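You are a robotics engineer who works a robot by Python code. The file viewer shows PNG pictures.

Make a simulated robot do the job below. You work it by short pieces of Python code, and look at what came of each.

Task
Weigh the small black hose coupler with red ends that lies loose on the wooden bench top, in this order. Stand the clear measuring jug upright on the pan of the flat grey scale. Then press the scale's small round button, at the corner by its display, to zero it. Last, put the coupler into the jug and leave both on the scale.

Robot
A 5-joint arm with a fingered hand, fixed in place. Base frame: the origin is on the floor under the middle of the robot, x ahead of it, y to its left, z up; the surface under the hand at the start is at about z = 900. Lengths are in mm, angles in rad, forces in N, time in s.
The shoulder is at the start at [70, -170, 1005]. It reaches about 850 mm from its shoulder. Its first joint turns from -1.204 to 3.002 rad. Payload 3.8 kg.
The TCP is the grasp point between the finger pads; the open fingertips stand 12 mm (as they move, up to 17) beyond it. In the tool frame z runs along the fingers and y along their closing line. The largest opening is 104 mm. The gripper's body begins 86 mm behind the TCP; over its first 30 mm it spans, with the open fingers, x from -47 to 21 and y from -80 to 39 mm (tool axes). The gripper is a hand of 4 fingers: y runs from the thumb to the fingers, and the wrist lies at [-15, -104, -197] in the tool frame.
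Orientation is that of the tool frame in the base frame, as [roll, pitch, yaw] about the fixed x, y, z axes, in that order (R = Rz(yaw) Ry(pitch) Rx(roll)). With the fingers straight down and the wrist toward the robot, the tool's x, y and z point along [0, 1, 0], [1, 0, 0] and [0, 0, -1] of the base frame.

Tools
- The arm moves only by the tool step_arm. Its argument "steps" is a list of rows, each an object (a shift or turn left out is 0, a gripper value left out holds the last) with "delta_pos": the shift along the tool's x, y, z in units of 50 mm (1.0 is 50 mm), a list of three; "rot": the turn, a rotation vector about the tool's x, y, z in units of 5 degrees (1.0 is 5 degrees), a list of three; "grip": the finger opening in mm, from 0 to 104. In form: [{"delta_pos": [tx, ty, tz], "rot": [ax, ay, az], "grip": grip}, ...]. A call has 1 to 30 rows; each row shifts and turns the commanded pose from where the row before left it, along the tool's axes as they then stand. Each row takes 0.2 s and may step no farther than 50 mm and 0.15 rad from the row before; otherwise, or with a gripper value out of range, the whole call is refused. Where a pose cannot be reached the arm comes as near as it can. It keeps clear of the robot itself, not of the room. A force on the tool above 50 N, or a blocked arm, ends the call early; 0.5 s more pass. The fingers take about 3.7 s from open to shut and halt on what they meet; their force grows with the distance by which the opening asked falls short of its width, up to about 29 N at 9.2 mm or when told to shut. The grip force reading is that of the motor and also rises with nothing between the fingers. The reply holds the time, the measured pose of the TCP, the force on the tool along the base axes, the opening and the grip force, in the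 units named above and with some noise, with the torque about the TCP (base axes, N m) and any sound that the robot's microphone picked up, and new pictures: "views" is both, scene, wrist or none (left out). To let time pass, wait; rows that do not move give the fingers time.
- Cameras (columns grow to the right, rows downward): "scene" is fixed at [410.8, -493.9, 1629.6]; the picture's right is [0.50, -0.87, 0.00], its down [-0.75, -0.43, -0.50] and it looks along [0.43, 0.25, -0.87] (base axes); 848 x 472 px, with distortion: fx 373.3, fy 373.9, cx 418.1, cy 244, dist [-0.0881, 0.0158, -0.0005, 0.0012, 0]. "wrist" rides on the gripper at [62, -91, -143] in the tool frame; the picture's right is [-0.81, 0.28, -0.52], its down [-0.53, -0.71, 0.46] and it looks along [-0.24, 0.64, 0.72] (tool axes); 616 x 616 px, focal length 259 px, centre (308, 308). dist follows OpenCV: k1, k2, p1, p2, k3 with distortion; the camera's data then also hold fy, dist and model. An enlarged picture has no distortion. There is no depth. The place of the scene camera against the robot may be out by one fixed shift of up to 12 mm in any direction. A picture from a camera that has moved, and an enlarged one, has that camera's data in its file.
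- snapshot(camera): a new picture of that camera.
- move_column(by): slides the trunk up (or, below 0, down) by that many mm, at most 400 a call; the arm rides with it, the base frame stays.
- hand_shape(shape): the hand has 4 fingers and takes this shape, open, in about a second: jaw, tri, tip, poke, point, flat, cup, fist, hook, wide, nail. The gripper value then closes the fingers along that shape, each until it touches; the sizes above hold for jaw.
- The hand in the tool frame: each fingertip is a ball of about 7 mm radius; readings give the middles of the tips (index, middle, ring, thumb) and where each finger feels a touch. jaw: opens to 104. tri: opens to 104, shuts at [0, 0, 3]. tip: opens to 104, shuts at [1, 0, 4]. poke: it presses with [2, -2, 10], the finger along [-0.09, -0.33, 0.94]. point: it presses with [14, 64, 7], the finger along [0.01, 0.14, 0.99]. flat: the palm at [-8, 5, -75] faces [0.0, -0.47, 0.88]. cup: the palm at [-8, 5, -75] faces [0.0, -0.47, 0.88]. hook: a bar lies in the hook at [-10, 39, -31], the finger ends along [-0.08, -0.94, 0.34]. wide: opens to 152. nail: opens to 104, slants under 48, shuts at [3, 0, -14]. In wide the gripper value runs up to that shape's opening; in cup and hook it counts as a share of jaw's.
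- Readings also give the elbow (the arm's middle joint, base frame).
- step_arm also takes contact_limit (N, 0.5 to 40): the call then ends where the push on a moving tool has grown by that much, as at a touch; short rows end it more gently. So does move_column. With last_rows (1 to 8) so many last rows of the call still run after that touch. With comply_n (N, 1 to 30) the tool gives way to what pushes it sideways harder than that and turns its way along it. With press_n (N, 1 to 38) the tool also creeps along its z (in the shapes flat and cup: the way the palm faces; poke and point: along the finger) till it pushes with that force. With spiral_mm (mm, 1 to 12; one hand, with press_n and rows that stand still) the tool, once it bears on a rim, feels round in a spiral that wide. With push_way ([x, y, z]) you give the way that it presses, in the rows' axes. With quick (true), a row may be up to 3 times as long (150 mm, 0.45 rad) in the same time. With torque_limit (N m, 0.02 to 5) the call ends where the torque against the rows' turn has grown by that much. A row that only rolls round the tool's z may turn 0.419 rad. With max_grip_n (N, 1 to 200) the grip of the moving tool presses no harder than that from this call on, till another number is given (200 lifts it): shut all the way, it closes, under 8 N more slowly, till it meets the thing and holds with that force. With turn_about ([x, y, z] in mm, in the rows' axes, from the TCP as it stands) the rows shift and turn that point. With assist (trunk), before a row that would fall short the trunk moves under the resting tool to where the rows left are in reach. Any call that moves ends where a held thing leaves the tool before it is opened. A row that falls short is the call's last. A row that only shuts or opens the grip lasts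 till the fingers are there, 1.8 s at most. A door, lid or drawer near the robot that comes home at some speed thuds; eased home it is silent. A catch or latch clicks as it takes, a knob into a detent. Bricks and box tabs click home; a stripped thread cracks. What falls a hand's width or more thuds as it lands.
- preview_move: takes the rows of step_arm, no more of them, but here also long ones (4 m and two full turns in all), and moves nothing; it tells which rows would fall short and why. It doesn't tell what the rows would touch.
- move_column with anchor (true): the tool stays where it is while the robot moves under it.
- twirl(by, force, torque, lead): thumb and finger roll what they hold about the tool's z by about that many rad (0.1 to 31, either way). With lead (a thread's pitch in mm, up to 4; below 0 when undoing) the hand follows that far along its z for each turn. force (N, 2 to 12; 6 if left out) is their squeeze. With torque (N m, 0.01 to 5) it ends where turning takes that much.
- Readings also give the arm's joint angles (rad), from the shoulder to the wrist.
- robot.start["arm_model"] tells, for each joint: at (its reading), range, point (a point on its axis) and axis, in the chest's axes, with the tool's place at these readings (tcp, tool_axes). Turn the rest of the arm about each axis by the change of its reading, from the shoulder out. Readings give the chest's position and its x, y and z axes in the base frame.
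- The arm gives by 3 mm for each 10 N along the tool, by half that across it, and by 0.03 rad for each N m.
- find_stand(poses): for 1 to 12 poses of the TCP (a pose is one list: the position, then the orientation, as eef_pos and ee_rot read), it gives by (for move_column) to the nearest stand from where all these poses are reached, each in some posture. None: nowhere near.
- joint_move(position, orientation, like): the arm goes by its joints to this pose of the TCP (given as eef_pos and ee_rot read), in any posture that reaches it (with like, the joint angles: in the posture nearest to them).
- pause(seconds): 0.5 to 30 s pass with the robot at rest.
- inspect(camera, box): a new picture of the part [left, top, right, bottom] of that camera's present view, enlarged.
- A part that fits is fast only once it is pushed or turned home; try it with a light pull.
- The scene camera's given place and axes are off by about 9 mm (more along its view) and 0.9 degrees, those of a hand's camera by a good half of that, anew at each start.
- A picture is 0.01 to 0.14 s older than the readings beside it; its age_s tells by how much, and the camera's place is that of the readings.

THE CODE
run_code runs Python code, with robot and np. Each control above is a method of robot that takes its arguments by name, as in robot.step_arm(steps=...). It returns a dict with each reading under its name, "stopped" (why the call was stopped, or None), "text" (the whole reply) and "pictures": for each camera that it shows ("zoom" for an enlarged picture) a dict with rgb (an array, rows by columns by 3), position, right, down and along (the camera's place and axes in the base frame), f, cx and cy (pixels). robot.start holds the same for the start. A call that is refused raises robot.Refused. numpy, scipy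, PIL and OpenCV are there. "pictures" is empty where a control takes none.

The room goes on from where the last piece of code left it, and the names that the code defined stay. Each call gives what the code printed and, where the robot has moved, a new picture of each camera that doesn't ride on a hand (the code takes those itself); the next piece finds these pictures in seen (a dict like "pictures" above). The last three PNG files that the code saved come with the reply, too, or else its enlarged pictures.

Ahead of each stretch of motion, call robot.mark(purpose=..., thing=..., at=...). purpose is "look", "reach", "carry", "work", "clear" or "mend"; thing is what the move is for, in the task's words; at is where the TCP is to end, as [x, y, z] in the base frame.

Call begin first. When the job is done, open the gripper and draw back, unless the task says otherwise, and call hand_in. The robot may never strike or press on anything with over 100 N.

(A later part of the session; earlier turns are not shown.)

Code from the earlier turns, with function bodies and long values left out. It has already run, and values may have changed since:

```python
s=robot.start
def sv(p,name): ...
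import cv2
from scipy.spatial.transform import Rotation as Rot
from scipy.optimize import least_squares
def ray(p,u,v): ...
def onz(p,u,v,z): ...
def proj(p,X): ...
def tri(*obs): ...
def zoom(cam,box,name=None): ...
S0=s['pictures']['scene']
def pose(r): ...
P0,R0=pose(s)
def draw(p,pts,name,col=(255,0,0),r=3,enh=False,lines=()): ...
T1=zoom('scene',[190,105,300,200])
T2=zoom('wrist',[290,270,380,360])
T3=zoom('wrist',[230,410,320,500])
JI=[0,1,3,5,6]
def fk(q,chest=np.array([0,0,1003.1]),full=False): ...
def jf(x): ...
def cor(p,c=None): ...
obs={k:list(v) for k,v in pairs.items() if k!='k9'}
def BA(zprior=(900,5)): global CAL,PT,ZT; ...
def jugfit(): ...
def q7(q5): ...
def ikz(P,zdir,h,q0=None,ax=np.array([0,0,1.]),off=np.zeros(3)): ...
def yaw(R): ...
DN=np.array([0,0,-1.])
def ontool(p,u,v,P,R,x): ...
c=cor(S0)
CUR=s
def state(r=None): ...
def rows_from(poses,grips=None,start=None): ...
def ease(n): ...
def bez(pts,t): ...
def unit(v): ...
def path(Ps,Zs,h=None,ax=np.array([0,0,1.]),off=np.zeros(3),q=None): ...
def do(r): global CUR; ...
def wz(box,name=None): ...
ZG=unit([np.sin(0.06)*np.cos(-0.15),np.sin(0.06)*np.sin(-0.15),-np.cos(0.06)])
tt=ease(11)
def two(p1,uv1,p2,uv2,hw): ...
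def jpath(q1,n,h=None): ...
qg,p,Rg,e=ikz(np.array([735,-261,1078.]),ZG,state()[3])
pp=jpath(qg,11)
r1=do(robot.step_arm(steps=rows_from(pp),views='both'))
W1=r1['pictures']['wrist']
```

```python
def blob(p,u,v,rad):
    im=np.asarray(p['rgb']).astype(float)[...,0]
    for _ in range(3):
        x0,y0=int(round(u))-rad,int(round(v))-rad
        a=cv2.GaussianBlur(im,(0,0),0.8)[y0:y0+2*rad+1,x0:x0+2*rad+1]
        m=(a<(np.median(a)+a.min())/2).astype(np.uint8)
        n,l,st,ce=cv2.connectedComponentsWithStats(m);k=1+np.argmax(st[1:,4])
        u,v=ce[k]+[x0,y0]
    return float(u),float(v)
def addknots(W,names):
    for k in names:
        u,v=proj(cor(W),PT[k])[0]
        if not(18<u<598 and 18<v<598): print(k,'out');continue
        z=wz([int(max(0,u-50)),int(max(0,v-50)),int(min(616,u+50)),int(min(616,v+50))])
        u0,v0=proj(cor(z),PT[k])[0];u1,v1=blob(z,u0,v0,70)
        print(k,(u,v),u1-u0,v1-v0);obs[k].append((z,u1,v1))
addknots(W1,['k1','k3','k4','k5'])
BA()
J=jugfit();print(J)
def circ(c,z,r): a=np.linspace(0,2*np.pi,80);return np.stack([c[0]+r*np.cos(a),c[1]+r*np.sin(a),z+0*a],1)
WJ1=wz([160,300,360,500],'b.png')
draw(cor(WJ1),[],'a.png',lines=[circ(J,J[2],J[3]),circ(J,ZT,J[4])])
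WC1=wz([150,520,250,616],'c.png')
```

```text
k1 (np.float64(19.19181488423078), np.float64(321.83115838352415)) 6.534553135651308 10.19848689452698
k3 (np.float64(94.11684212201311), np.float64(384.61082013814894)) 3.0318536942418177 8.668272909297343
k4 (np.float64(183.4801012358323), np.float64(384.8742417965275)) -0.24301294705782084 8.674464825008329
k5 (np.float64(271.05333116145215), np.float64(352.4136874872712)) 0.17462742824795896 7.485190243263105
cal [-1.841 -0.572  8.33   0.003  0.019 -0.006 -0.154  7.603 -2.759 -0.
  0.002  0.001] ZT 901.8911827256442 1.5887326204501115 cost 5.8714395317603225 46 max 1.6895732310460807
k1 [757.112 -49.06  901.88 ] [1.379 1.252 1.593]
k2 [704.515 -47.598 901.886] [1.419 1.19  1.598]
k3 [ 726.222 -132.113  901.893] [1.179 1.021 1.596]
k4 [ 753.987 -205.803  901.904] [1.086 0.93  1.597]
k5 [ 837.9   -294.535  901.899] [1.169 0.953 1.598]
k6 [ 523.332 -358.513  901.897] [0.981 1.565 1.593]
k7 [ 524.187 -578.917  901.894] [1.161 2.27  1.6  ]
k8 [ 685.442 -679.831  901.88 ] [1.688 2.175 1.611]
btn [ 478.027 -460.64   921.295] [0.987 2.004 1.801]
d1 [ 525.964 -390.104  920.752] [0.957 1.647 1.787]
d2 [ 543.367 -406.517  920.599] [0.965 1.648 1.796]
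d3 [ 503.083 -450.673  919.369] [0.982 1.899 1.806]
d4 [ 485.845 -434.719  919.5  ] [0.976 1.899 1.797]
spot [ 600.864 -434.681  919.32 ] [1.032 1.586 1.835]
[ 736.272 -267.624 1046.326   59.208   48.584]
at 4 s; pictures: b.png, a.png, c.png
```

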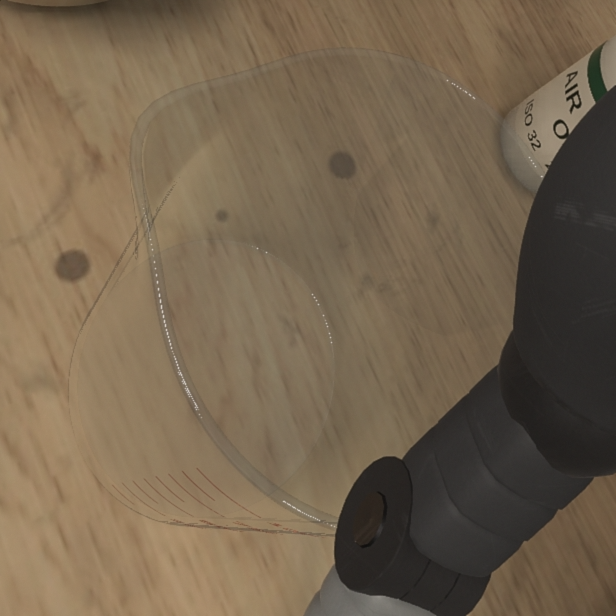

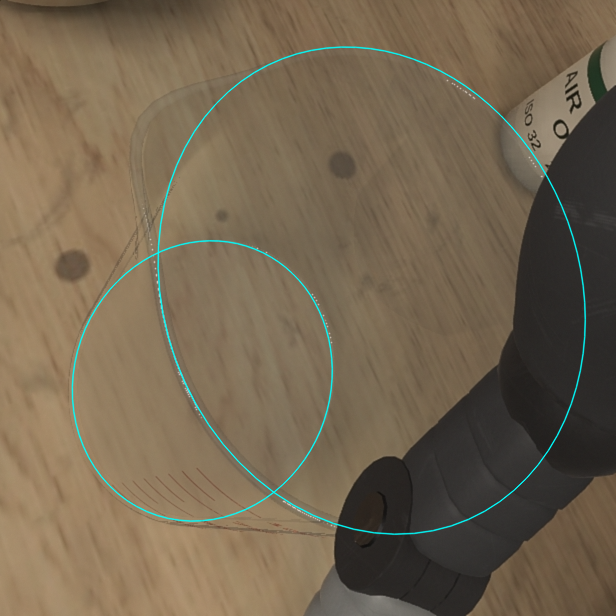

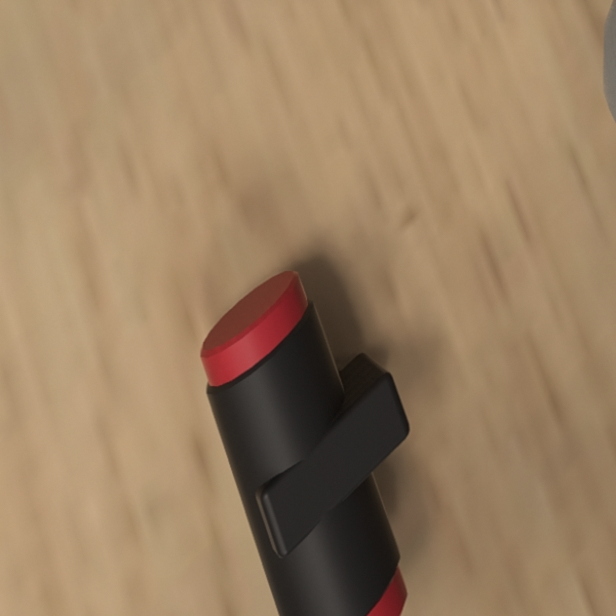

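```python
P,R,q,h=state()
G=np.array([736.8,-261.8,1031.0])
tt=ease(4)
pp=path([P+(G-P)*t for t in tt],[ZG]*4)
r=do(robot.step_arm(steps=rows_from(pp,[152,152,150,145])+[{'grip':100}],max_grip_n=14,views='wrist'))
sv(r['pictures']['wrist'],'a.png')
Z=zoom('scene',[340,160,470,280],'b.png')
```

```text
err [0.0, 0.0, 0.0, 0.0] q [ 1.586  0.16   0.789 -1.669 -0.003] yaw -9.01872953780718
t: 6.1
eef_pos: [735.3, -261.0, 1037.2]
ee_rot: [3.067, 0.0, 1.414]
ft_force: [-2.4, -0.2, 5.4]
torque: [0.0, -0.04, 0.02]
opening: 111.7
grip_force: 14.1
shape: wide
fingertips: [[6.4, 62.7, 0.8], [-10.9, 62.8, 2.5], [-27.8, 60.2, -1.6], [1.8, -65.0, -2.2]]
touch: [[5.9, 56.4, -3.9], [-10.5, 56.8, 2.4], [-26.1, 54.5, -2.0], [1.8, -58.5, -13.1]]
joint angles: [1.578, 0.159, 0.0, 0.819, 0.0, -1.672, 0.0]
elbow: [403.6, -224.3, 1037.0]
joints allow a turn about the tool's z of: [0.0, 0.0]
trunk travel left (down, up): [-457.0, 483.0]
chest position: [-1.6, -0.8, 1004.9]
chest axes: [[1.0, -0.0001, 0.0011], [0.0001, 1.0, -0.0002], [-0.0011, 0.0002, 1.0]]
at 6 s; pictures: scene, a.png, b.png
```

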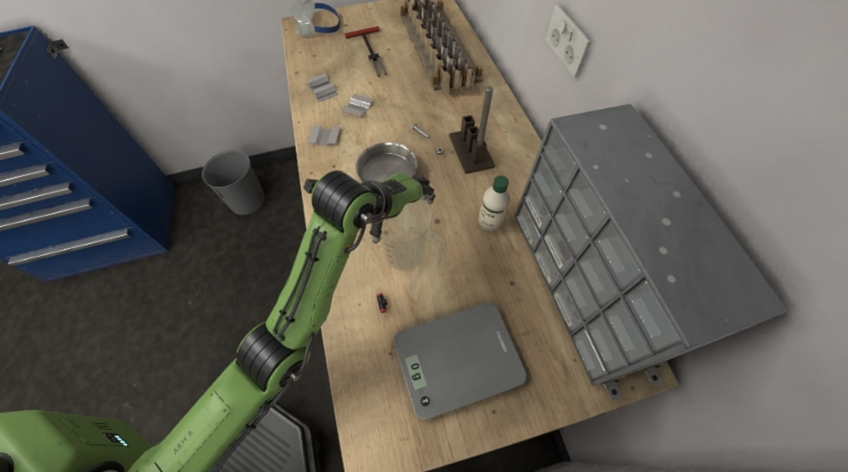

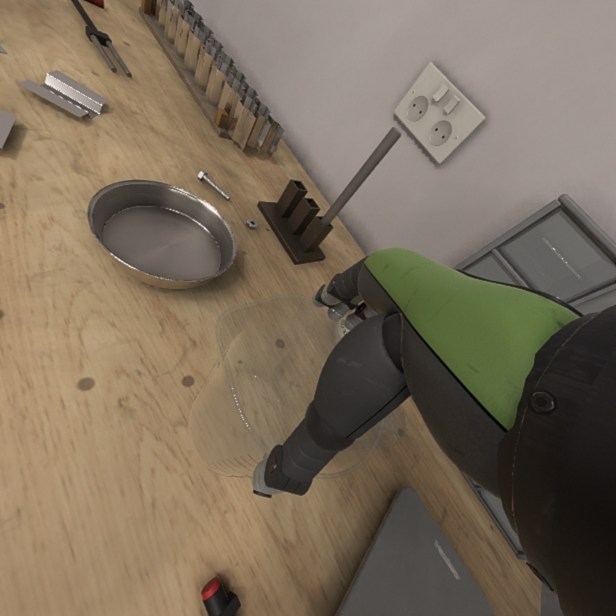

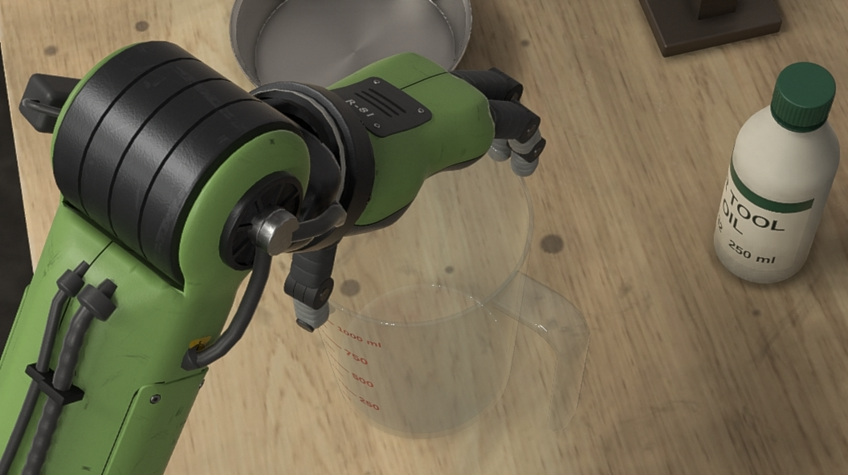

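```python
PG,RG,_,_=state()
JAX=RG.T@np.array([0,0,-1.]);JOFF=RG.T@(np.array([J[0],J[1],ZT])-PG);print(JAX,JOFF)
for hh in (1060,1080):
    print(hh,ikz(np.array([592,-488,920.]),DN,hh,None,JAX,JOFF))
robot.mark(purpose='carry',thing='clear measuring jug',at=[595,-483,1055])
r=do(robot.move_column(by=55))
Z=zoom('scene',[330,140,470,280],'b.png')
WJ2=wz([170,270,400,510],'a.png')
```

```text
[ 0.    -0.075  0.997] [ -6.391  -8.095 135.081]
1060 (array([ 1.28 ,  0.594,  1.346, -1.968,  0.246]), array([ 594.96 , -481.996, 1055.309]), array([[ 0.689,  0.723,  0.054],
       [ 0.725, -0.687, -0.051],
       [-0.   ,  0.075, -0.997]]), np.float64(5.553779672640289e-09))
1080 (array([ 1.22 ,  0.599,  1.38 , -1.96 ,  0.298]), array([ 595.177, -482.108, 1055.309]), array([[ 0.715,  0.697,  0.052],
       [ 0.699, -0.713, -0.053],
       [-0.   ,  0.075, -0.997]]), np.float64(5.553735261962247e-09))
t: 7.3
eef_pos: [737.2, -262.4, 1085.1]
ee_rot: [3.075, 0.0, 1.414]
ft_force: [0.3, -0.2, -2.1]
torque: [0.04, 0.0, 0.03]
opening: 110.2
grip_force: 14.0
shape: wide
fingertips: [[7.3, 64.2, 1.1], [-10.6, 61.6, 3.4], [-28.1, 60.5, 0.0], [1.3, -64.1, -1.2]]
touch: [[6.2, 57.4, -3.3], [-10.2, 58.3, 2.0], [-26.7, 56.7, -3.3], [1.1, -57.3, -11.7]]
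joint angles: [1.574, 0.159, 0.0, 0.812, 0.0, -1.674, 0.0]
elbow: [403.3, -223.4, 1092.2]
trunk travel left (down, up): [-512.0, 428.0]
chest position: [0.9, -1.4, 1058.8]
chest axes: [[1.0, 0.0, -0.0005], [0.0, 1.0, 0.0004], [0.0005, -0.0004, 1.0]]
at 7 s; pictures: scene, b.png, a.png
```

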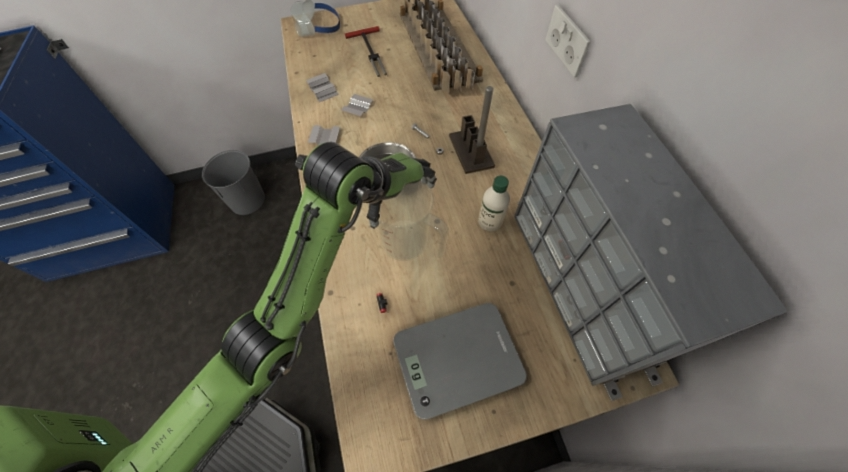

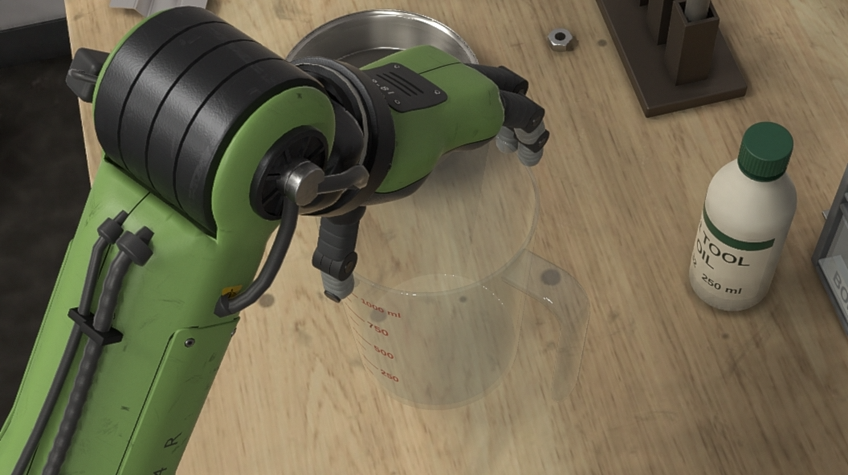

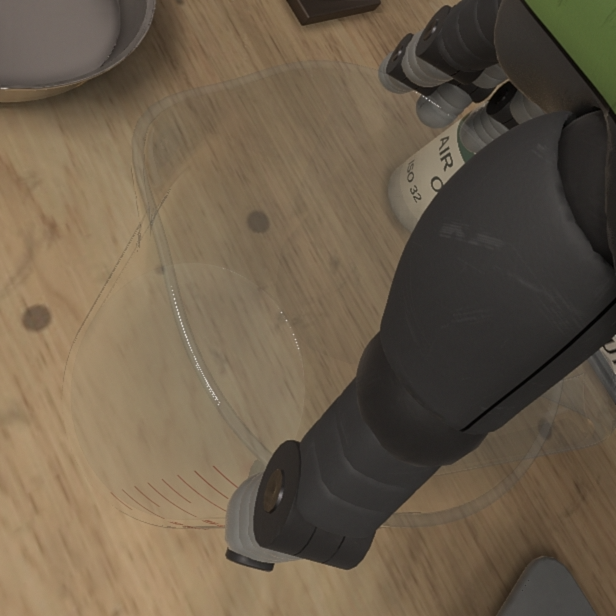

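```python
def jugl(P,R):
    return [P+(c-PG)@RG@R.T for c in (circ(J,J[2],J[3]),circ(J,ZT,J[4]))]
P,R,q,h=state()
draw(cor(WJ2),[],'a.png',lines=jugl(P,R));draw(cor(Z),[],'b.png',lines=jugl(P,R))
B0=P+R@JOFF;B1=np.array([593,-488,932.])
tt=ease(12)
pp=path([bez([B0,B0*0.6+B1*0.4+[0,0,22],B1+[4,5,35],B1],t) for t in tt],[DN]*12,ax=JAX,off=JOFF)
print(np.array([p+r@JOFF for p,r in pp]))
rows=rows_from(pp)
print(robot.preview_move(steps=rows)['text'])
```

```text
err [0.0, 0.0, 0.0, 0.0, 0.0, 0.0, 0.0, 0.0, 0.0, 0.0, 0.0, 0.0] q [ 1.322  0.589  1.316 -1.969  0.209] yaw -41.94953254450134
[[ 734.135 -273.368  950.529]
 [ 725.216 -286.945  952.595]
 [ 710.506 -309.361  955.435]
 [ 690.832 -339.374  958.204]
 [ 668.049 -374.149  959.898]
 [ 644.936 -409.424  959.598]
 [ 624.517 -440.546  956.792]
 [ 609.098 -463.976  951.637]
 [ 599.481 -478.49   945.053]
 [ 594.829 -485.408  938.539]
 [ 593.272 -487.639  933.757]
 [ 593.    -488.     932.   ]]
every row is in reach
fingertips at the last pose, as now bent (base frame): [[646.0, -518.0, 1072.0], [632.0, -530.0, 1070.0], [620.0, -542.0, 1073.0], [548.0, -436.0, 1065.0]]
at 7 s; pictures: scene, a.png, b.png
```

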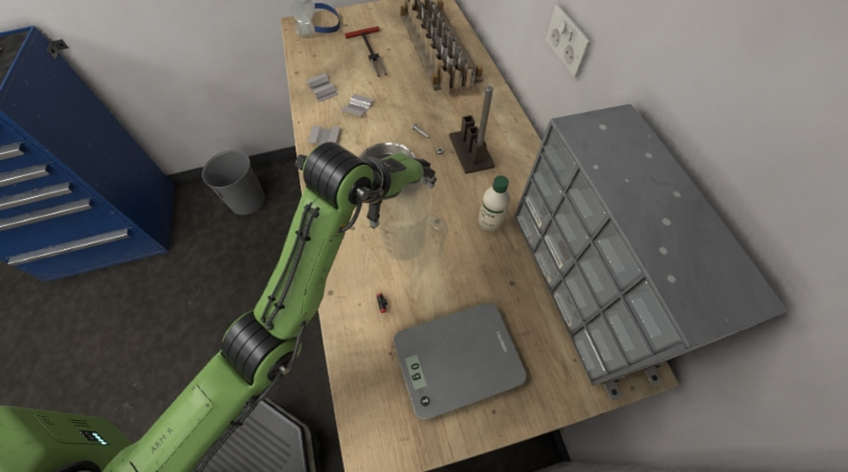

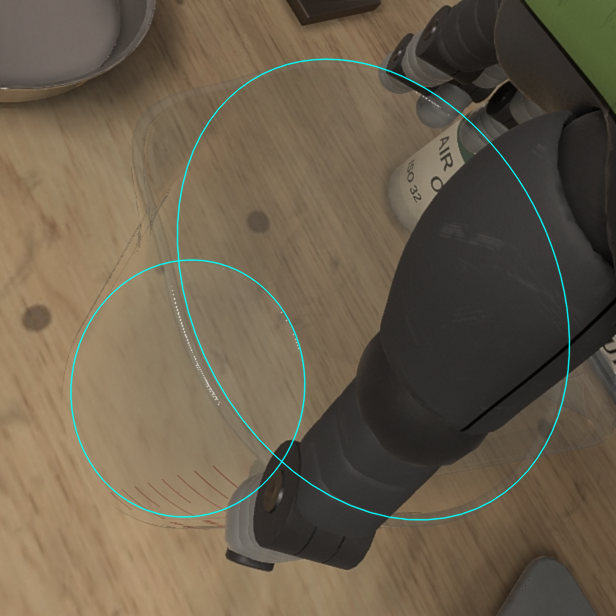

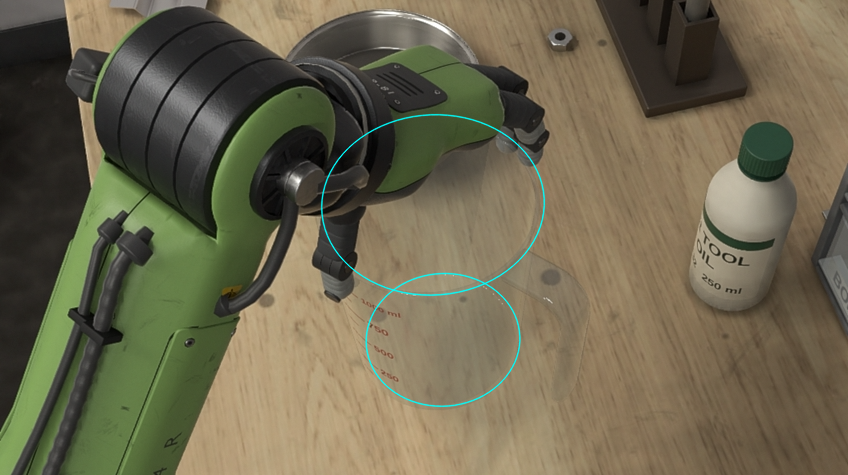

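```python
r=do(robot.step_arm(steps=rows))
if r['stopped'] is None and r['opening']>107:
    P,R,q,h=state();B=P+R@JOFF;print(B,R@JAX)
    pp=path([np.array([593,-488,z]) for z in np.linspace(B[2],917,6)[1:]],[DN]*5,ax=JAX,off=JOFF)
    r=do(robot.step_arm(steps=rows_from(pp),contact_limit=2.5,views='wrist'))
    sv(r['pictures']['wrist'],'a.png')
Z=zoom('scene',[370,280,550,440],'b.png')
```

```text
t: 10.1
eef_pos: [594.1, -480.2, 1070.7]
ee_rot: [3.074, -0.003, 0.838]
ft_force: [-0.4, -0.1, -1.1]
torque: [-0.01, -0.01, 0.02]
opening: 110.2
grip_force: 14.5
shape: wide
fingertips: [[6.3, 62.8, 0.9], [-10.2, 61.0, 3.4], [-27.1, 58.9, 1.4], [-0.1, -65.0, -2.6]]
touch: [[6.4, 56.6, -2.0], [-9.3, 56.9, 2.3], [-24.9, 55.9, -1.6], [0.4, -58.5, -12.8]]
joint angles: [1.328, 0.586, 0.0, 1.318, 0.0, -1.981, 0.209]
elbow: [351.4, -356.0, 1018.0]
joints allow a turn about the tool's z of: [0.0, 0.0]
trunk travel left (down, up): [-512.0, 428.0]
chest position: [0.6, -1.4, 1058.8]
chest axes: [[1.0, 0.0, -0.0002], [0.0, 1.0, 0.0004], [0.0002, -0.0004, 1.0]]
[ 590.875 -485.349  935.362] [-0.003  0.007 -1.   ]
err [0.0, 0.0, 0.0, 0.0, 0.0] q [ 1.276  0.593  1.345 -1.964  0.249] yaw -43.62281152437926
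t: 11.7
eef_pos: [596.1, -481.3, 1055.8]
ee_rot: [3.062, -0.003, 0.814]
ft_force: [0.4, 0.8, -1.0]
torque: [0.02, -0.03, 0.01]
opening: 110.2
grip_force: 13.5
shape: wide
fingertips: [[6.3, 62.8, 0.9], [-11.4, 62.1, 3.0], [-27.1, 58.9, 1.4], [0.9, -64.9, -1.7]]
touch: [[6.6, 56.9, -2.0], [-10.0, 57.2, 1.5], [-26.2, 55.8, -1.8], [0.9, -59.1, -12.9]]
joint angles: [1.283, 0.592, 0.0, 1.344, 0.0, -1.963, 0.243]
elbow: [348.1, -358.8, 1005.2]
joints allow a turn about the tool's z of: [0.0, 0.0]
trunk travel left (down, up): [-512.0, 428.0]
chest position: [0.5, -1.3, 1058.8]
chest axes: [[1.0, 0.0, -0.0001], [0.0, 1.0, 0.0003], [0.0001, -0.0003, 1.0]]
stopped in row 5: the force on the tool changed by as much as was asked; the commanded pose now lies on the row's line, as far along as the tool got
at 12 s; pictures: scene, a.png, b.png
```

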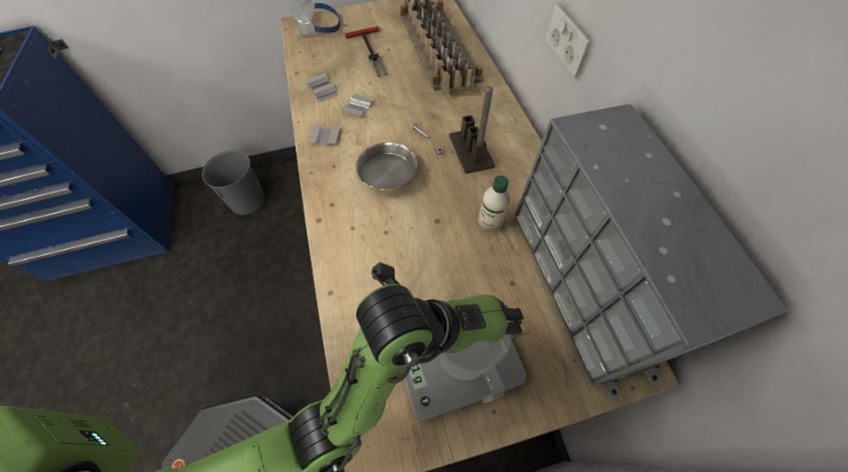

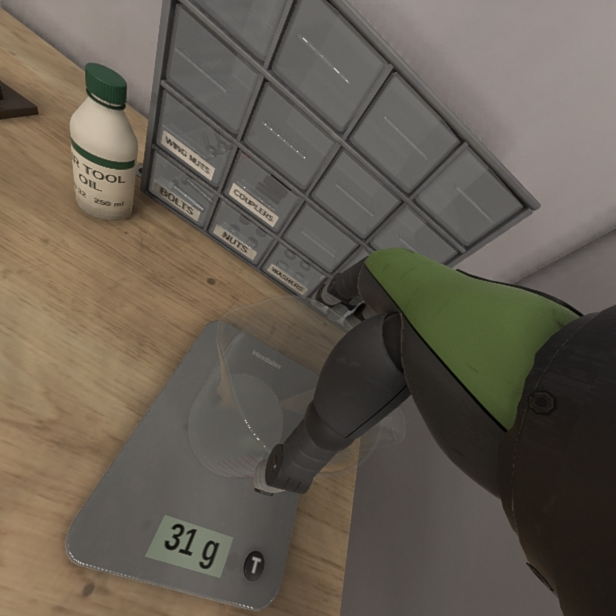

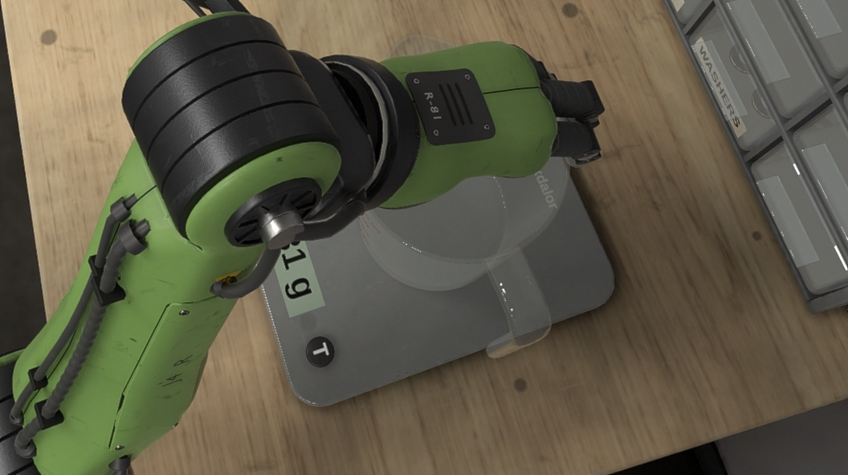

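```python
WB1=wz([130,480,290,616],'c.png')
robot.mark(purpose='clear',thing='clear measuring jug',at=[596,-481,1120])
r=do(robot.step_arm(steps=[{'delta_pos':[0,0,0.02],'grip':120},{'grip':140}]))
r=do(robot.move_column(by=66))
W2=robot.snapshot(camera='wrist')['pictures']['wrist'];W2['tool']=pose(CUR);sv(W2,'a.png')
WB2=wz([110,360,330,580],'b.png')
```

```text
t: 12.9
eef_pos: [595.9, -483.3, 1054.9]
ee_rot: [3.062, 0.002, 0.812]
ft_force: [0.5, -0.1, 0.5]
torque: [0.01, 0.03, 0.02]
opening: 140.5
grip_force: 0.1
shape: wide
fingertips: [[6.1, 77.9, -10.0], [-10.8, 76.8, -7.9], [-27.1, 77.4, -11.1], [-0.3, -78.2, -9.2]]
joint angles: [1.279, 0.593, 0.0, 1.347, 0.0, -1.965, 0.243]
elbow: [348.2, -357.1, 1005.9]
joints allow a turn about the tool's z of: [0.0, 0.0]
trunk travel left (down, up): [-512.0, 428.0]
chest position: [0.5, -1.3, 1058.8]
chest axes: [[1.0, 0.0, -0.0001], [0.0, 1.0, 0.0003], [0.0001, -0.0003, 1.0]]
t: 14.3
eef_pos: [594.9, -483.6, 1121.4]
ee_rot: [3.062, 0.0, 0.812]
ft_force: [0.3, 0.4, -0.4]
torque: [-0.02, -0.01, -0.06]
opening: 140.2
grip_force: 0.1
shape: wide
fingertips: [[6.1, 77.2, -8.9], [-10.8, 76.8, -7.9], [-27.6, 78.3, -11.9], [-0.3, -78.2, -9.2]]
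joint angles: [1.281, 0.593, 0.0, 1.349, 0.0, -1.967, 0.243]
elbow: [350.1, -361.4, 1070.7]
trunk travel left (down, up): [-578.0, 362.0]
chest position: [-0.1, -0.5, 1123.8]
chest axes: [[1.0, 0.0, -0.0003], [0.0, 1.0, 0.0005], [0.0003, -0.0005, 1.0]]
at 14 s; pictures: scene, c.png, a.png, b.png
```

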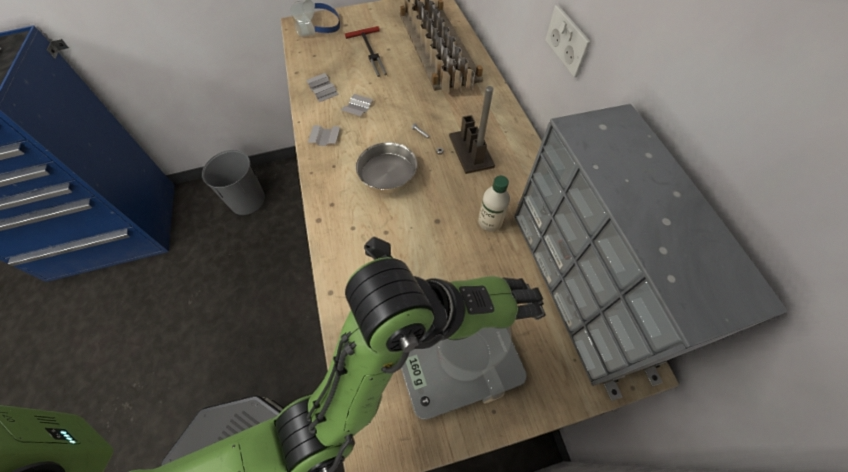

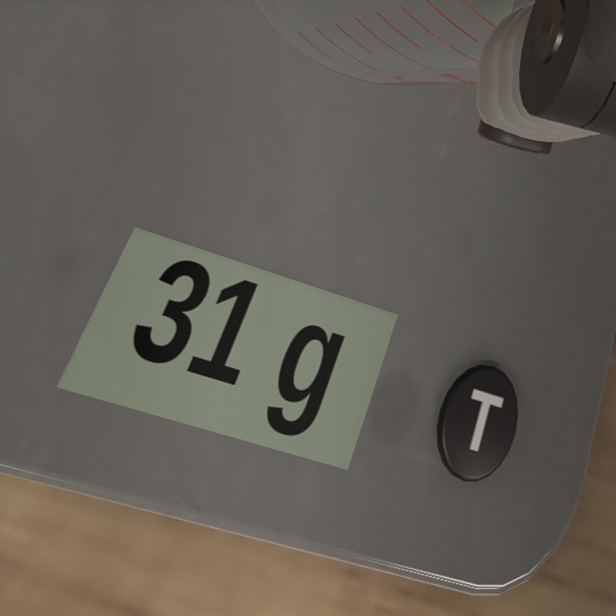

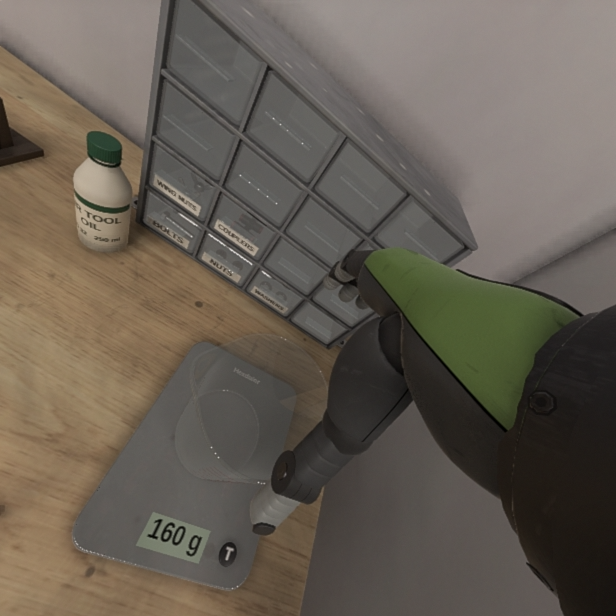

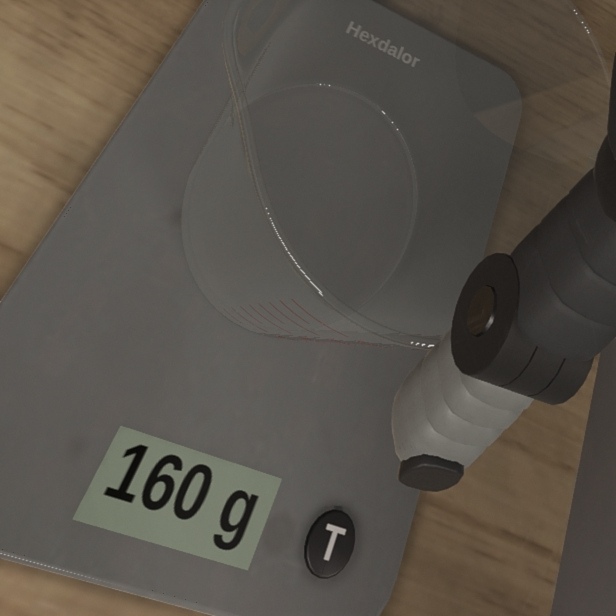

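```python
for k,a,b in [('btn',(480,419.5),(331.5,541.5)),('d1',(57,387),(73,519)),('d2',(135,227),(121,426)),('d3',(398,315),(282,479)),('d4',(348,470),(248,570.5))]:
    obs[k]+=[(WB1,*a),(WB2,*b)]
obs['spot'].append((WB2,176,216))
BA()
BT=PT['btn'].copy();ZS=np.mean([PT[k][2] for k in('d1','d2','d3','d4')])
c=cor(WB2)
pb=[(325,85),(385,115),(398,130),(416,190),(405,255),(183,220),(195,280)]
pr=[(268,210),(290,255),(320,292),(420,345),(576,12)]
rr=least_squares(lambda x:[np.linalg.norm(onz(c,*p,ZS+2)[:2]-x)-48.6 for p in pb]+[np.linalg.norm(onz(c,*p,ZS+144)[:2]-x)-59 for p in pr],[595,-486]);J2=rr.x;print(J2,rr.fun,ZS)
FAX=unit([-0.09,-0.33,0.94]);FOFF=np.array([2,-2,10.])
def tiltv(t,az): t,az=np.radians([t,az]);return np.array([np.sin(t)*np.cos(az),np.sin(t)*np.sin(az),-np.cos(t)])
h=state()[3]
for dz in (0,20,80,150):
  for t in (0,8):
    q,p,R,e=ikz(BT+[0,0,dz],tiltv(t,-35),h,state()[2],FAX,FOFF);print(dz,t,q,round(e,1),yaw(R),R[:,2],fk(q7(q),np.array([0,0,h]),True)[2][[3,5]])
```

```text
cal [ 0.101 -4.161 10.555  0.003  0.02   0.    -0.964  7.406 -3.491  0.002
  0.002 -0.005] ZT 899.7187596025617 1.4240166569859274 cost 21.466101210872317 68 max 1.8552299129793928
k1 [756.654 -47.96  899.725] [0.94  1.086 1.431]
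k2 [704.077 -46.925 899.718] [0.954 1.047 1.435]
k3 [ 726.057 -131.717  899.731] [0.846 0.889 1.432]
k4 [ 754.395 -205.744  899.736] [0.87  0.829 1.433]
k5 [ 839.193 -294.523  899.73 ] [1.017 0.908 1.432]
k6 [ 523.777 -360.464  899.718] [0.638 0.764 1.428]
k7 [ 525.88  -582.039  899.706] [0.668 1.047 1.438]
k8 [ 688.465 -682.384  899.684] [0.893 1.402 1.446]
btn [ 478.943 -463.848  918.556] [0.548 0.708 1.572]
d1 [ 526.788 -392.488  918.079] [0.569 0.665 1.566]
d2 [ 544.398 -408.635  918.08 ] [0.578 0.687 1.607]
d3 [ 504.053 -453.352  916.752] [0.55  0.711 1.604]
d4 [ 486.458 -437.185  917.231] [0.549 0.673 1.566]
spot [ 602.196 -436.745  916.916] [0.675 0.794 1.67 ]
[ 589.702 -487.105] [-0.067 -0.079  0.338 -0.112  0.65   0.982  1.508 -0.634 -0.434 -0.361
 -0.106  0.484] 917.5356783406994
0 0 [ 0.307  0.851  2.15  -1.941  1.143] 0.0 -67.14567548427698 [ 0.215 -0.266 -0.94 ] [[ 165.784 -424.837  919.468]
 [ 381.403 -326.739 1078.028]]
0 8 [ 0.129  0.972  2.237 -1.763  1.313] 0.0 -63.338661958484415 [ 0.344 -0.317 -0.884] [[ 123.827 -450.063  937.997]
 [ 352.128 -324.638 1053.768]]
20 0 [ 0.371  0.848  2.154 -1.997  1.102] 0.0 -67.8705615683165 [ 0.212 -0.268 -0.94 ] [[ 178.977 -424.107  925.254]
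 [ 383.145 -325.517 1098.03 ]]
20 8 [ 0.207  0.953  2.243 -1.839  1.263] 0.0 -65.2297835811266 [ 0.336 -0.325 -0.884] [[ 139.373 -446.324  937.553]
 [ 356.174 -321.24  1073.962]]
80 0 [ 0.492  0.861  2.171 -2.007  0.972] 19.2 -64.01827675558758 [ 0.258 -0.316 -0.913] [[ 200.576 -427.085  942.91 ]
 [ 379.655 -324.081 1139.321]]
80 8 [ 0.432  0.913  2.245 -2.007  1.104] 0.5 -67.89607124615192 [ 0.325 -0.336 -0.884] [[ 183.742 -438.257  947.851]
 [ 362.219 -316.445 1133.764]]
150 0 [ 0.671  0.855  2.146 -2.007  0.8  ] 39.4 -60.17555385960701 [ 0.31  -0.357 -0.881] [[ 231.658 -425.677  967.723]
 [ 377.859 -328.071 1192.12 ]]
150 8 [ 0.611  0.903  2.231 -2.007  0.918] 20.5 -63.61735216900564 [ 0.374 -0.379 -0.846] [[ 214.773 -436.163  968.701]
 [ 359.681 -318.023 1183.877]]
at 14 s; pictures: none, as the robot has not moved
```

```python
c=cor(S0)
print('edge',onz(c,345,471,ZT),onz(c,318,300,ZT),'end',onz(c,430,470,ZT),onz(c,680,385,ZT),'corner floor',onz(c,570,458,0),onz(c,540,471,0))
P,R,q0,h=state()
def box(lo,hi,n=5): return np.array(np.meshgrid(*[np.linspace(a,b,n) for a,b in zip(lo,hi)])).reshape(3,-1).T
def jugclear(X):
    rho=np.linalg.norm(X[:,:2]-J2,axis=1);z=X[:,2]-ZS
    rj=49+11*np.clip(z,0,145)/145
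    return np.hypot(np.maximum(rho-rj,0),np.maximum(z-146,0)).min()
HB=box([-47,-55,-129],[23,41,10],8)
for az in(-35,-15,5,25):
    q,p,R_,e=ikz(BT+[0,0,15],tiltv(6,az),h,q0,FAX,FOFF);print(az,q,e,yaw(R_),R_[:,2])
FD=tiltv(7,0)
qb,_,_,e=ikz(BT+[0,0,14],FD,h,q0,FAX,FOFF)
qv,_,_,e2=ikz(BT+[-12,12,230],tiltv(24,-28),h,q0,FAX,FOFF);print(qb,qv,e,e2)
def jbez(qs,n):
    P,R,q0,h=state()
    ch=np.array([0,0,h]);p0,r0=fk(q7(q0),ch);dP=P-p0;dR=Rot.from_matrix(R@r0.T).as_rotvec()
    out=[]
    for t in ease(n):
        p,r=fk(q7(bez([q0]+list(qs),t)),ch);out.append((p+dP*(1-t),Rot.from_rotvec(dR*(1-t)).as_matrix()@r))
    return out
pp=jbez([qv,qb],12)
for p,r_ in pp: print(p,round(yaw(r_),1),r_[:,2],round(jugclear(p+HB@r_.T),1))
print(robot.preview_move(steps=rows_from(pp))['text'])
```

```text
edge [ 307.701 -398.672  899.719] [ 542.469 -167.469  899.719] end [ 384.034 -526.165  899.719] [ 741.446 -884.49   899.719] corner floor [  652.393 -1021.361     0.   ] [ 553.876 -933.96     0.   ]
-35 [ 0.236  0.923  2.221 -1.868  1.229] 1.1692984225992245e-07 -65.81073117547032 [ 0.306 -0.311 -0.9  ]
-15 [ 0.259  0.907  2.21  -1.901  1.258] 1.1692976300482716e-07 -69.08766930639591 [ 0.308 -0.291 -0.906]
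5 [ 0.296  0.883  2.19  -1.947  1.267] 1.1692978647418634e-07 -72.2032717217893 [ 0.298 -0.268 -0.916]
25 [ 0.34   0.857  2.164 -1.996  1.26 ] 1.1692988689188231e-07 -74.67443451671112 [ 0.278 -0.244 -0.929]
[ 0.27   0.897  2.202 -1.922  1.295] [ 0.712  0.976  2.371 -2.007  0.985] 1.1692976250911807e-07 10.551973211431493
[ 590.808 -487.116 1121.846] -45.0 [ 0.076 -0.066 -0.995] 42.7
[ 579.023 -495.397 1122.852] -49.0 [ 0.126 -0.101 -0.987] 40.3
[ 561.47  -502.96  1123.171] -54.5 [ 0.195 -0.159 -0.968] 36.7
[ 541.748 -504.524 1120.312] -59.9 [ 0.268 -0.229 -0.936] 31.5
[ 523.765 -498.437 1111.067] -64.3 [ 0.333 -0.292 -0.897] 25.9
[ 509.756 -487.366 1093.175] -67.2 [ 0.38  -0.33  -0.864] 17.7
[ 499.713 -475.918 1066.756] -68.8 [ 0.403 -0.34  -0.85 ] 6.7
[ 492.295 -467.639 1034.397] -69.6 [ 0.402 -0.33  -0.854] 2.3
[ 486.065 -463.593 1000.449] -70.4 [ 0.381 -0.311 -0.871] 11.1
[ 480.462 -462.755  970.309] -71.1 [ 0.352 -0.292 -0.889] 19.4
[ 476.184 -463.271  949.438] -71.8 [ 0.327 -0.279 -0.903] 25.7
[ 474.539 -463.628  941.967] -72.0 [ 0.317 -0.274 -0.908] 28.1
every row is in reach
fingertips at the last pose, as now bent (base frame): [[500.0, -526.0, 980.0], [484.0, -532.0, 975.0], [469.0, -538.0, 976.0], [449.0, -391.0, 922.0]]
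at 14 s; pictures: scene
```

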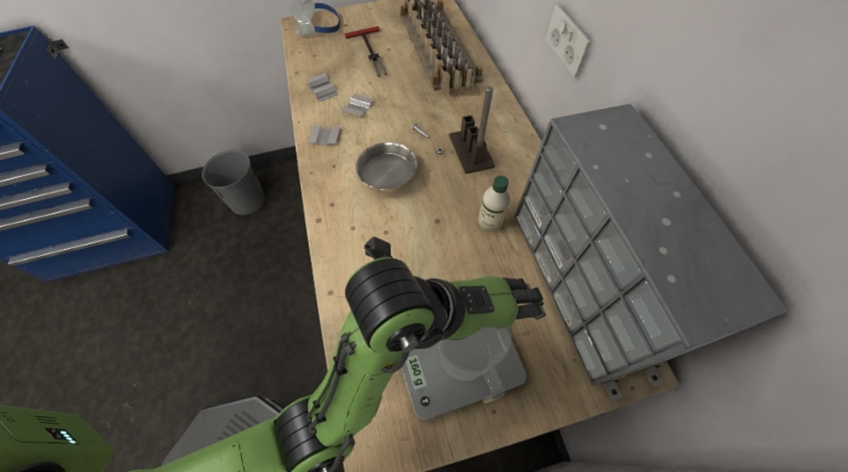

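```python
FD=tiltv(7,-20)
qb,_,_,e=ikz(BT+[0,0,14],FD,h,q0,FAX,FOFF)
qv1,_,_,e1=ikz(BT+[5,15,240],tiltv(24,-32),h,q0,FAX,FOFF)
qv2,_,_,e2=ikz(BT+[-22,10,120],tiltv(16,-30),h,q0,FAX,FOFF);print(qb,qv1,qv2,e,e1,e2)
pp=jbez([qv1,qv2,qb],13)
for p,r_ in pp: print(p,round(yaw(r_),1),r_[:,2],round(jugclear(p+HB@r_.T),1))
print(robot.preview_move(steps=rows_from(pp))['text'])
```

```text
[ 0.228  0.926  2.223 -1.87   1.28 ] [ 0.804  0.905  2.32  -2.007  0.845] [ 0.375  1.029  2.401 -2.007  1.239] 1.1692978769060935e-07 0.43022949877636313 7.649661048778883
[ 590.425 -486.828 1123.095] -45.0 [ 0.08  -0.069 -0.994] 43.6
[ 577.304 -493.978 1127.053] -49.0 [ 0.142 -0.114 -0.983] 43.4
[ 557.305 -499.189 1130.153] -54.5 [ 0.223 -0.183 -0.957] 42.3
[ 534.406 -497.586 1128.255] -59.8 [ 0.303 -0.263 -0.916] 39.4
[ 513.223 -488.909 1118.016] -64.0 [ 0.368 -0.329 -0.87 ] 36.3
[ 496.659 -477.15  1098.646] -66.5 [ 0.41  -0.367 -0.835] 31.1
[ 485.355 -467.063 1072.074] -67.6 [ 0.427 -0.378 -0.822] 21.9
[ 478.592 -461.242 1041.639] -68.0 [ 0.421 -0.37  -0.828] 14.5
[ 475.184 -459.59  1010.869] -68.2 [ 0.4   -0.354 -0.845] 20.2
[ 473.966 -460.43   983.031] -68.2 [ 0.373 -0.335 -0.865] 23.5
[ 473.966 -461.942  960.964] -68.2 [ 0.348 -0.317 -0.882] 25.1
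[ 474.382 -463.043  946.841] -68.2 [ 0.331 -0.305 -0.893] 25.8
[ 474.601 -463.416  941.988] -68.2 [ 0.326 -0.3   -0.897] 26.0
every row is in reach
fingertips at the last pose, as now bent (base frame): [[503.0, -522.0, 982.0], [489.0, -530.0, 979.0], [474.0, -536.0, 980.0], [445.0, -393.0, 918.0]]
at 14 s; pictures: scene
```

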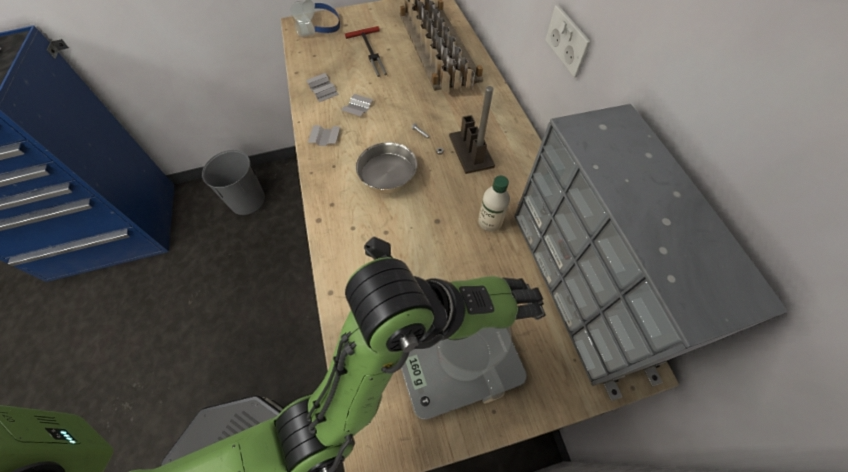

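```python
robot.mark(purpose='reach',thing="scale's small round button",at=[475,-463,942])
r=do(robot.hand_shape(shape='poke'))
pe,Re=pp[-1]
tp=pe+np.array(r['fingertips'])@Re.T;print(tp)
if tp[1:,2].min()>tp[0,2]+10:
    pp=jbez([qv1,qv2,qb],13)
    r=do(robot.step_arm(steps=rows_from(pp),views='wrist'));sv(r['pictures']['wrist'],'a.png')
    P,R,q,h=state();print(P+R@FOFF)
    Z=zoom('scene',[370,310,530,440],'b.png');WB3=wz([200,290,380,470],'c.png')
else:
    sv(robot.snapshot(camera='wrist')['pictures']['wrist'],'a.png')
```

```text
t: 15.9
eef_pos: [594.5, -483.3, 1121.7]
ee_rot: [3.06, 0.0, 0.812]
ft_force: [-0.1, 0.0, -0.4]
torque: [0.01, -0.03, -0.03]
opening: 0.1
grip_force: 0.1
shape: poke
fingertips: [[0.4, 7.7, 4.2], [-8.8, -2.0, -44.5], [-25.2, -6.6, -52.2], [11.2, 1.6, -38.0]]
joint angles: [1.281, 0.593, 0.0, 1.349, 0.0, -1.967, 0.243]
elbow: [348.8, -358.6, 1071.7]
trunk travel left (down, up): [-578.0, 362.0]
chest position: [-0.4, -0.2, 1123.8]
chest axes: [[1.0, 0.0, 0.0], [0.0, 1.0, 0.0002], [0.0, -0.0002, 1.0]]
[[ 478.937 -471.031  941.428]
 [ 451.669 -452.209  979.541]
 [ 433.128 -453.165  981.716]
 [ 472.656 -448.472  978.661]]
t: 18.9
eef_pos: [474.3, -462.4, 941.3]
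ee_rot: [2.72, -0.177, 0.462]
ft_force: [0.1, 0.2, -0.3]
torque: [-0.01, 0.03, -0.01]
opening: 0.1
grip_force: 0.1
shape: poke
fingertips: [[1.9, 0.8, 2.1], [-8.9, -3.3, -46.8], [-25.0, -6.5, -55.3], [5.7, -2.3, -41.5]]
joint angles: [0.232, 0.92, 0.0, 2.224, 0.0, -1.873, 1.278]
elbow: [146.4, -442.1, 927.8]
joints allow a turn about the tool's z of: [0.0, 0.0]
trunk travel left (down, up): [-578.0, 362.0]
chest position: [-0.1, -0.2, 1123.8]
chest axes: [[1.0, 0.0, -0.0003], [0.0, 1.0, 0.0002], [0.0003, -0.0002, 1.0]]
[ 478.64  -462.772  931.865]
at 19 s; pictures: scene, a.png, b.png, c.png
```

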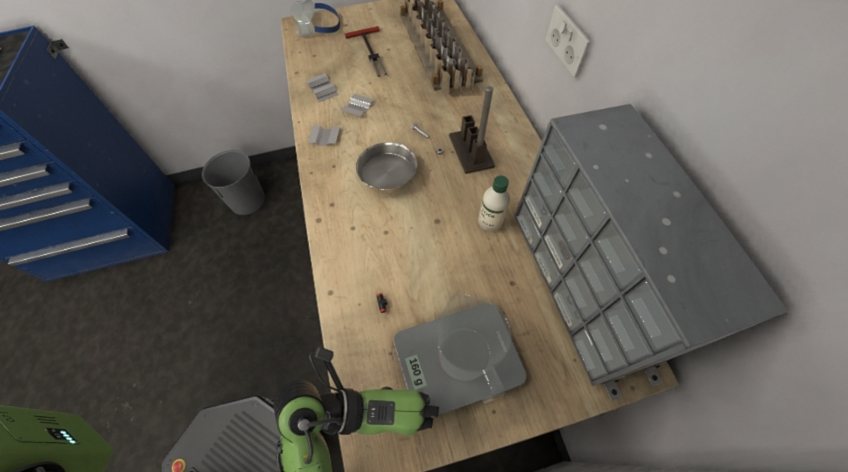

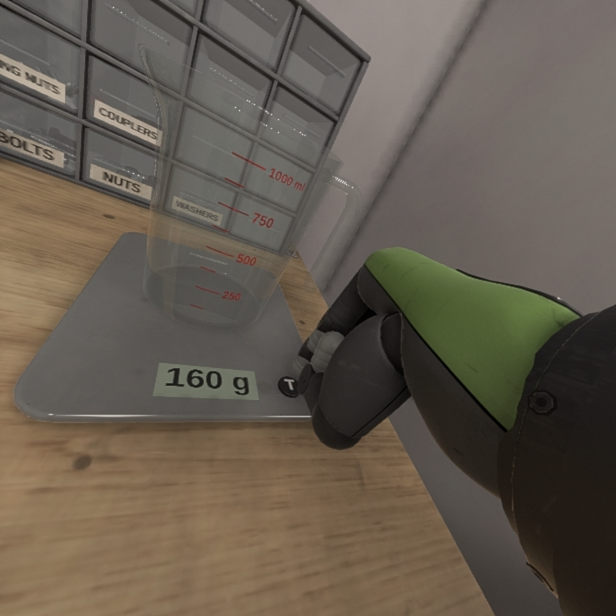

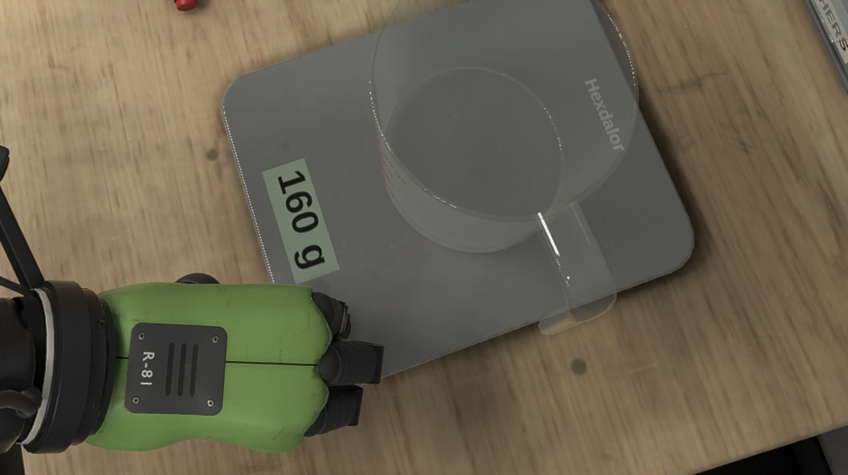

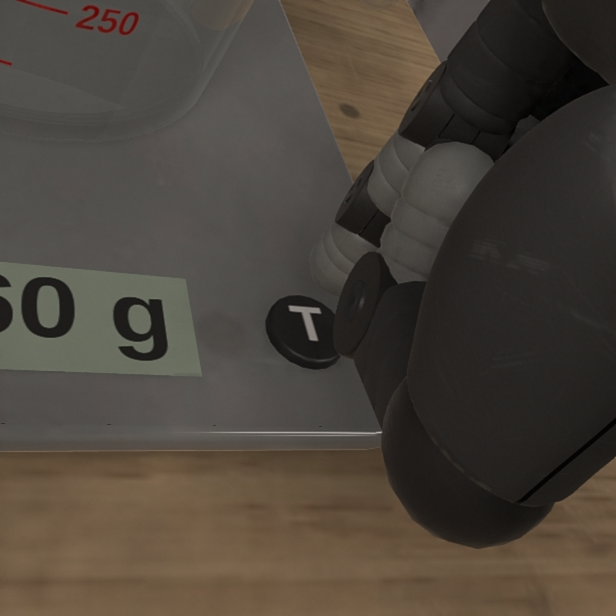

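```python
SJ3=Z
obs['btn'].append((WB3,307,325));obs['d3'].append((WB3,186,279));obs['d4'].append((WB3,202,376))
tipc=P+R@np.array(CUR['fingertips'][0])
BA();print(tipc,proj(cor(WB3),[tipc,[tipc[0],tipc[1],PT['btn'][2]]]))
```

```text
cal [ 2.239 -3.969 10.599  0.004  0.024  0.002 -0.607  6.304 -3.514  0.003
  0.002 -0.007] ZT 900.7787608817337 1.048015003147535 cost 32.863279718738575 74 max 2.186758614571458
k1 [754.467 -47.843 900.766] [0.725 0.94  1.063]
k2 [701.993 -46.647 900.774] [0.784 0.94  1.066]
k3 [ 724.137 -131.381  900.782] [0.663 0.803 1.063]
k4 [ 752.509 -205.14   900.788] [0.669 0.78  1.062]
k5 [ 837.156 -293.498  900.778] [0.77  0.871 1.062]
k6 [ 522.736 -359.872  900.792] [0.591 0.753 1.053]
k7 [ 525.238 -581.075  900.789] [0.64  1.004 1.06 ]
k8 [ 687.603 -680.756  900.762] [0.809 1.326 1.068]
btn [ 478.149 -462.966  920.142] [0.506 0.656 0.91 ]
d1 [ 525.874 -391.586  919.539] [0.519 0.635 1.222]
d2 [ 543.452 -407.634  919.535] [0.515 0.652 1.249]
d3 [ 503.156 -452.459  918.308] [0.498 0.663 0.909]
d4 [ 485.543 -436.412  918.519] [0.504 0.638 0.906]
spot [ 601.081 -435.606  918.287] [0.575 0.753 1.318]
[ 476.933 -462.864  940.071] [[345.473 263.179]
 [305.718 328.42 ]]
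at 19 s; pictures: none, as the robot has not moved
```

```python
BT=PT['btn'].copy()
robot.mark(purpose='work',thing="scale's small round button",at=[475,-462,927])
P,R,q,h=state()
offs=[(0.6,0,-5),(1,0,-10)]+[(1,0,-10-1.5*i) for i in range(1,7)]
offs+=[(0,0,-11),(-3,3,4)]
T0=P+R@FOFF
pp=path([T0+o for o in offs],[R@FAX]*len(offs),ax=FAX,off=FOFF)
r=do(robot.step_arm(steps=rows_from(pp),contact_limit=5,last_rows=2,views='wrist'));sv(r['pictures']['wrist'],'a.png')
```

```text
err [0.0, 0.0, 0.0, 0.0, 0.0, 0.0, 0.0, 0.0, 0.0, 0.0] q [ 0.239  0.92   2.24  -1.9    1.276] yaw -68.61317524809965
t: 22.3
eef_pos: [472.6, -458.8, 941.1]
ee_rot: [2.72, -0.171, 0.464]
ft_force: [-0.5, 0.3, 0.8]
torque: [-0.03, 0.0, 0.0]
opening: 0.1
grip_force: 0.2
shape: poke
fingertips: [[1.9, 0.8, 2.1], [-8.9, -3.3, -46.8], [-25.0, -6.5, -55.3], [5.7, -2.3, -41.5]]
joint angles: [0.225, 0.922, 0.0, 2.238, 0.0, -1.881, 1.274]
elbow: [147.0, -438.1, 928.8]
joints allow a turn about the tool's z of: [0.0, 0.0]
a touch in row 9; it went on from row 10
trunk travel left (down, up): [-577.0, 363.0]
chest position: [-0.4, -0.3, 1123.8]
chest axes: [[1.0, 0.0, 0.0], [0.0, 1.0, 0.0003], [0.0, -0.0003, 1.0]]
heard: click
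at 22 s; pictures: scene, a.png
```

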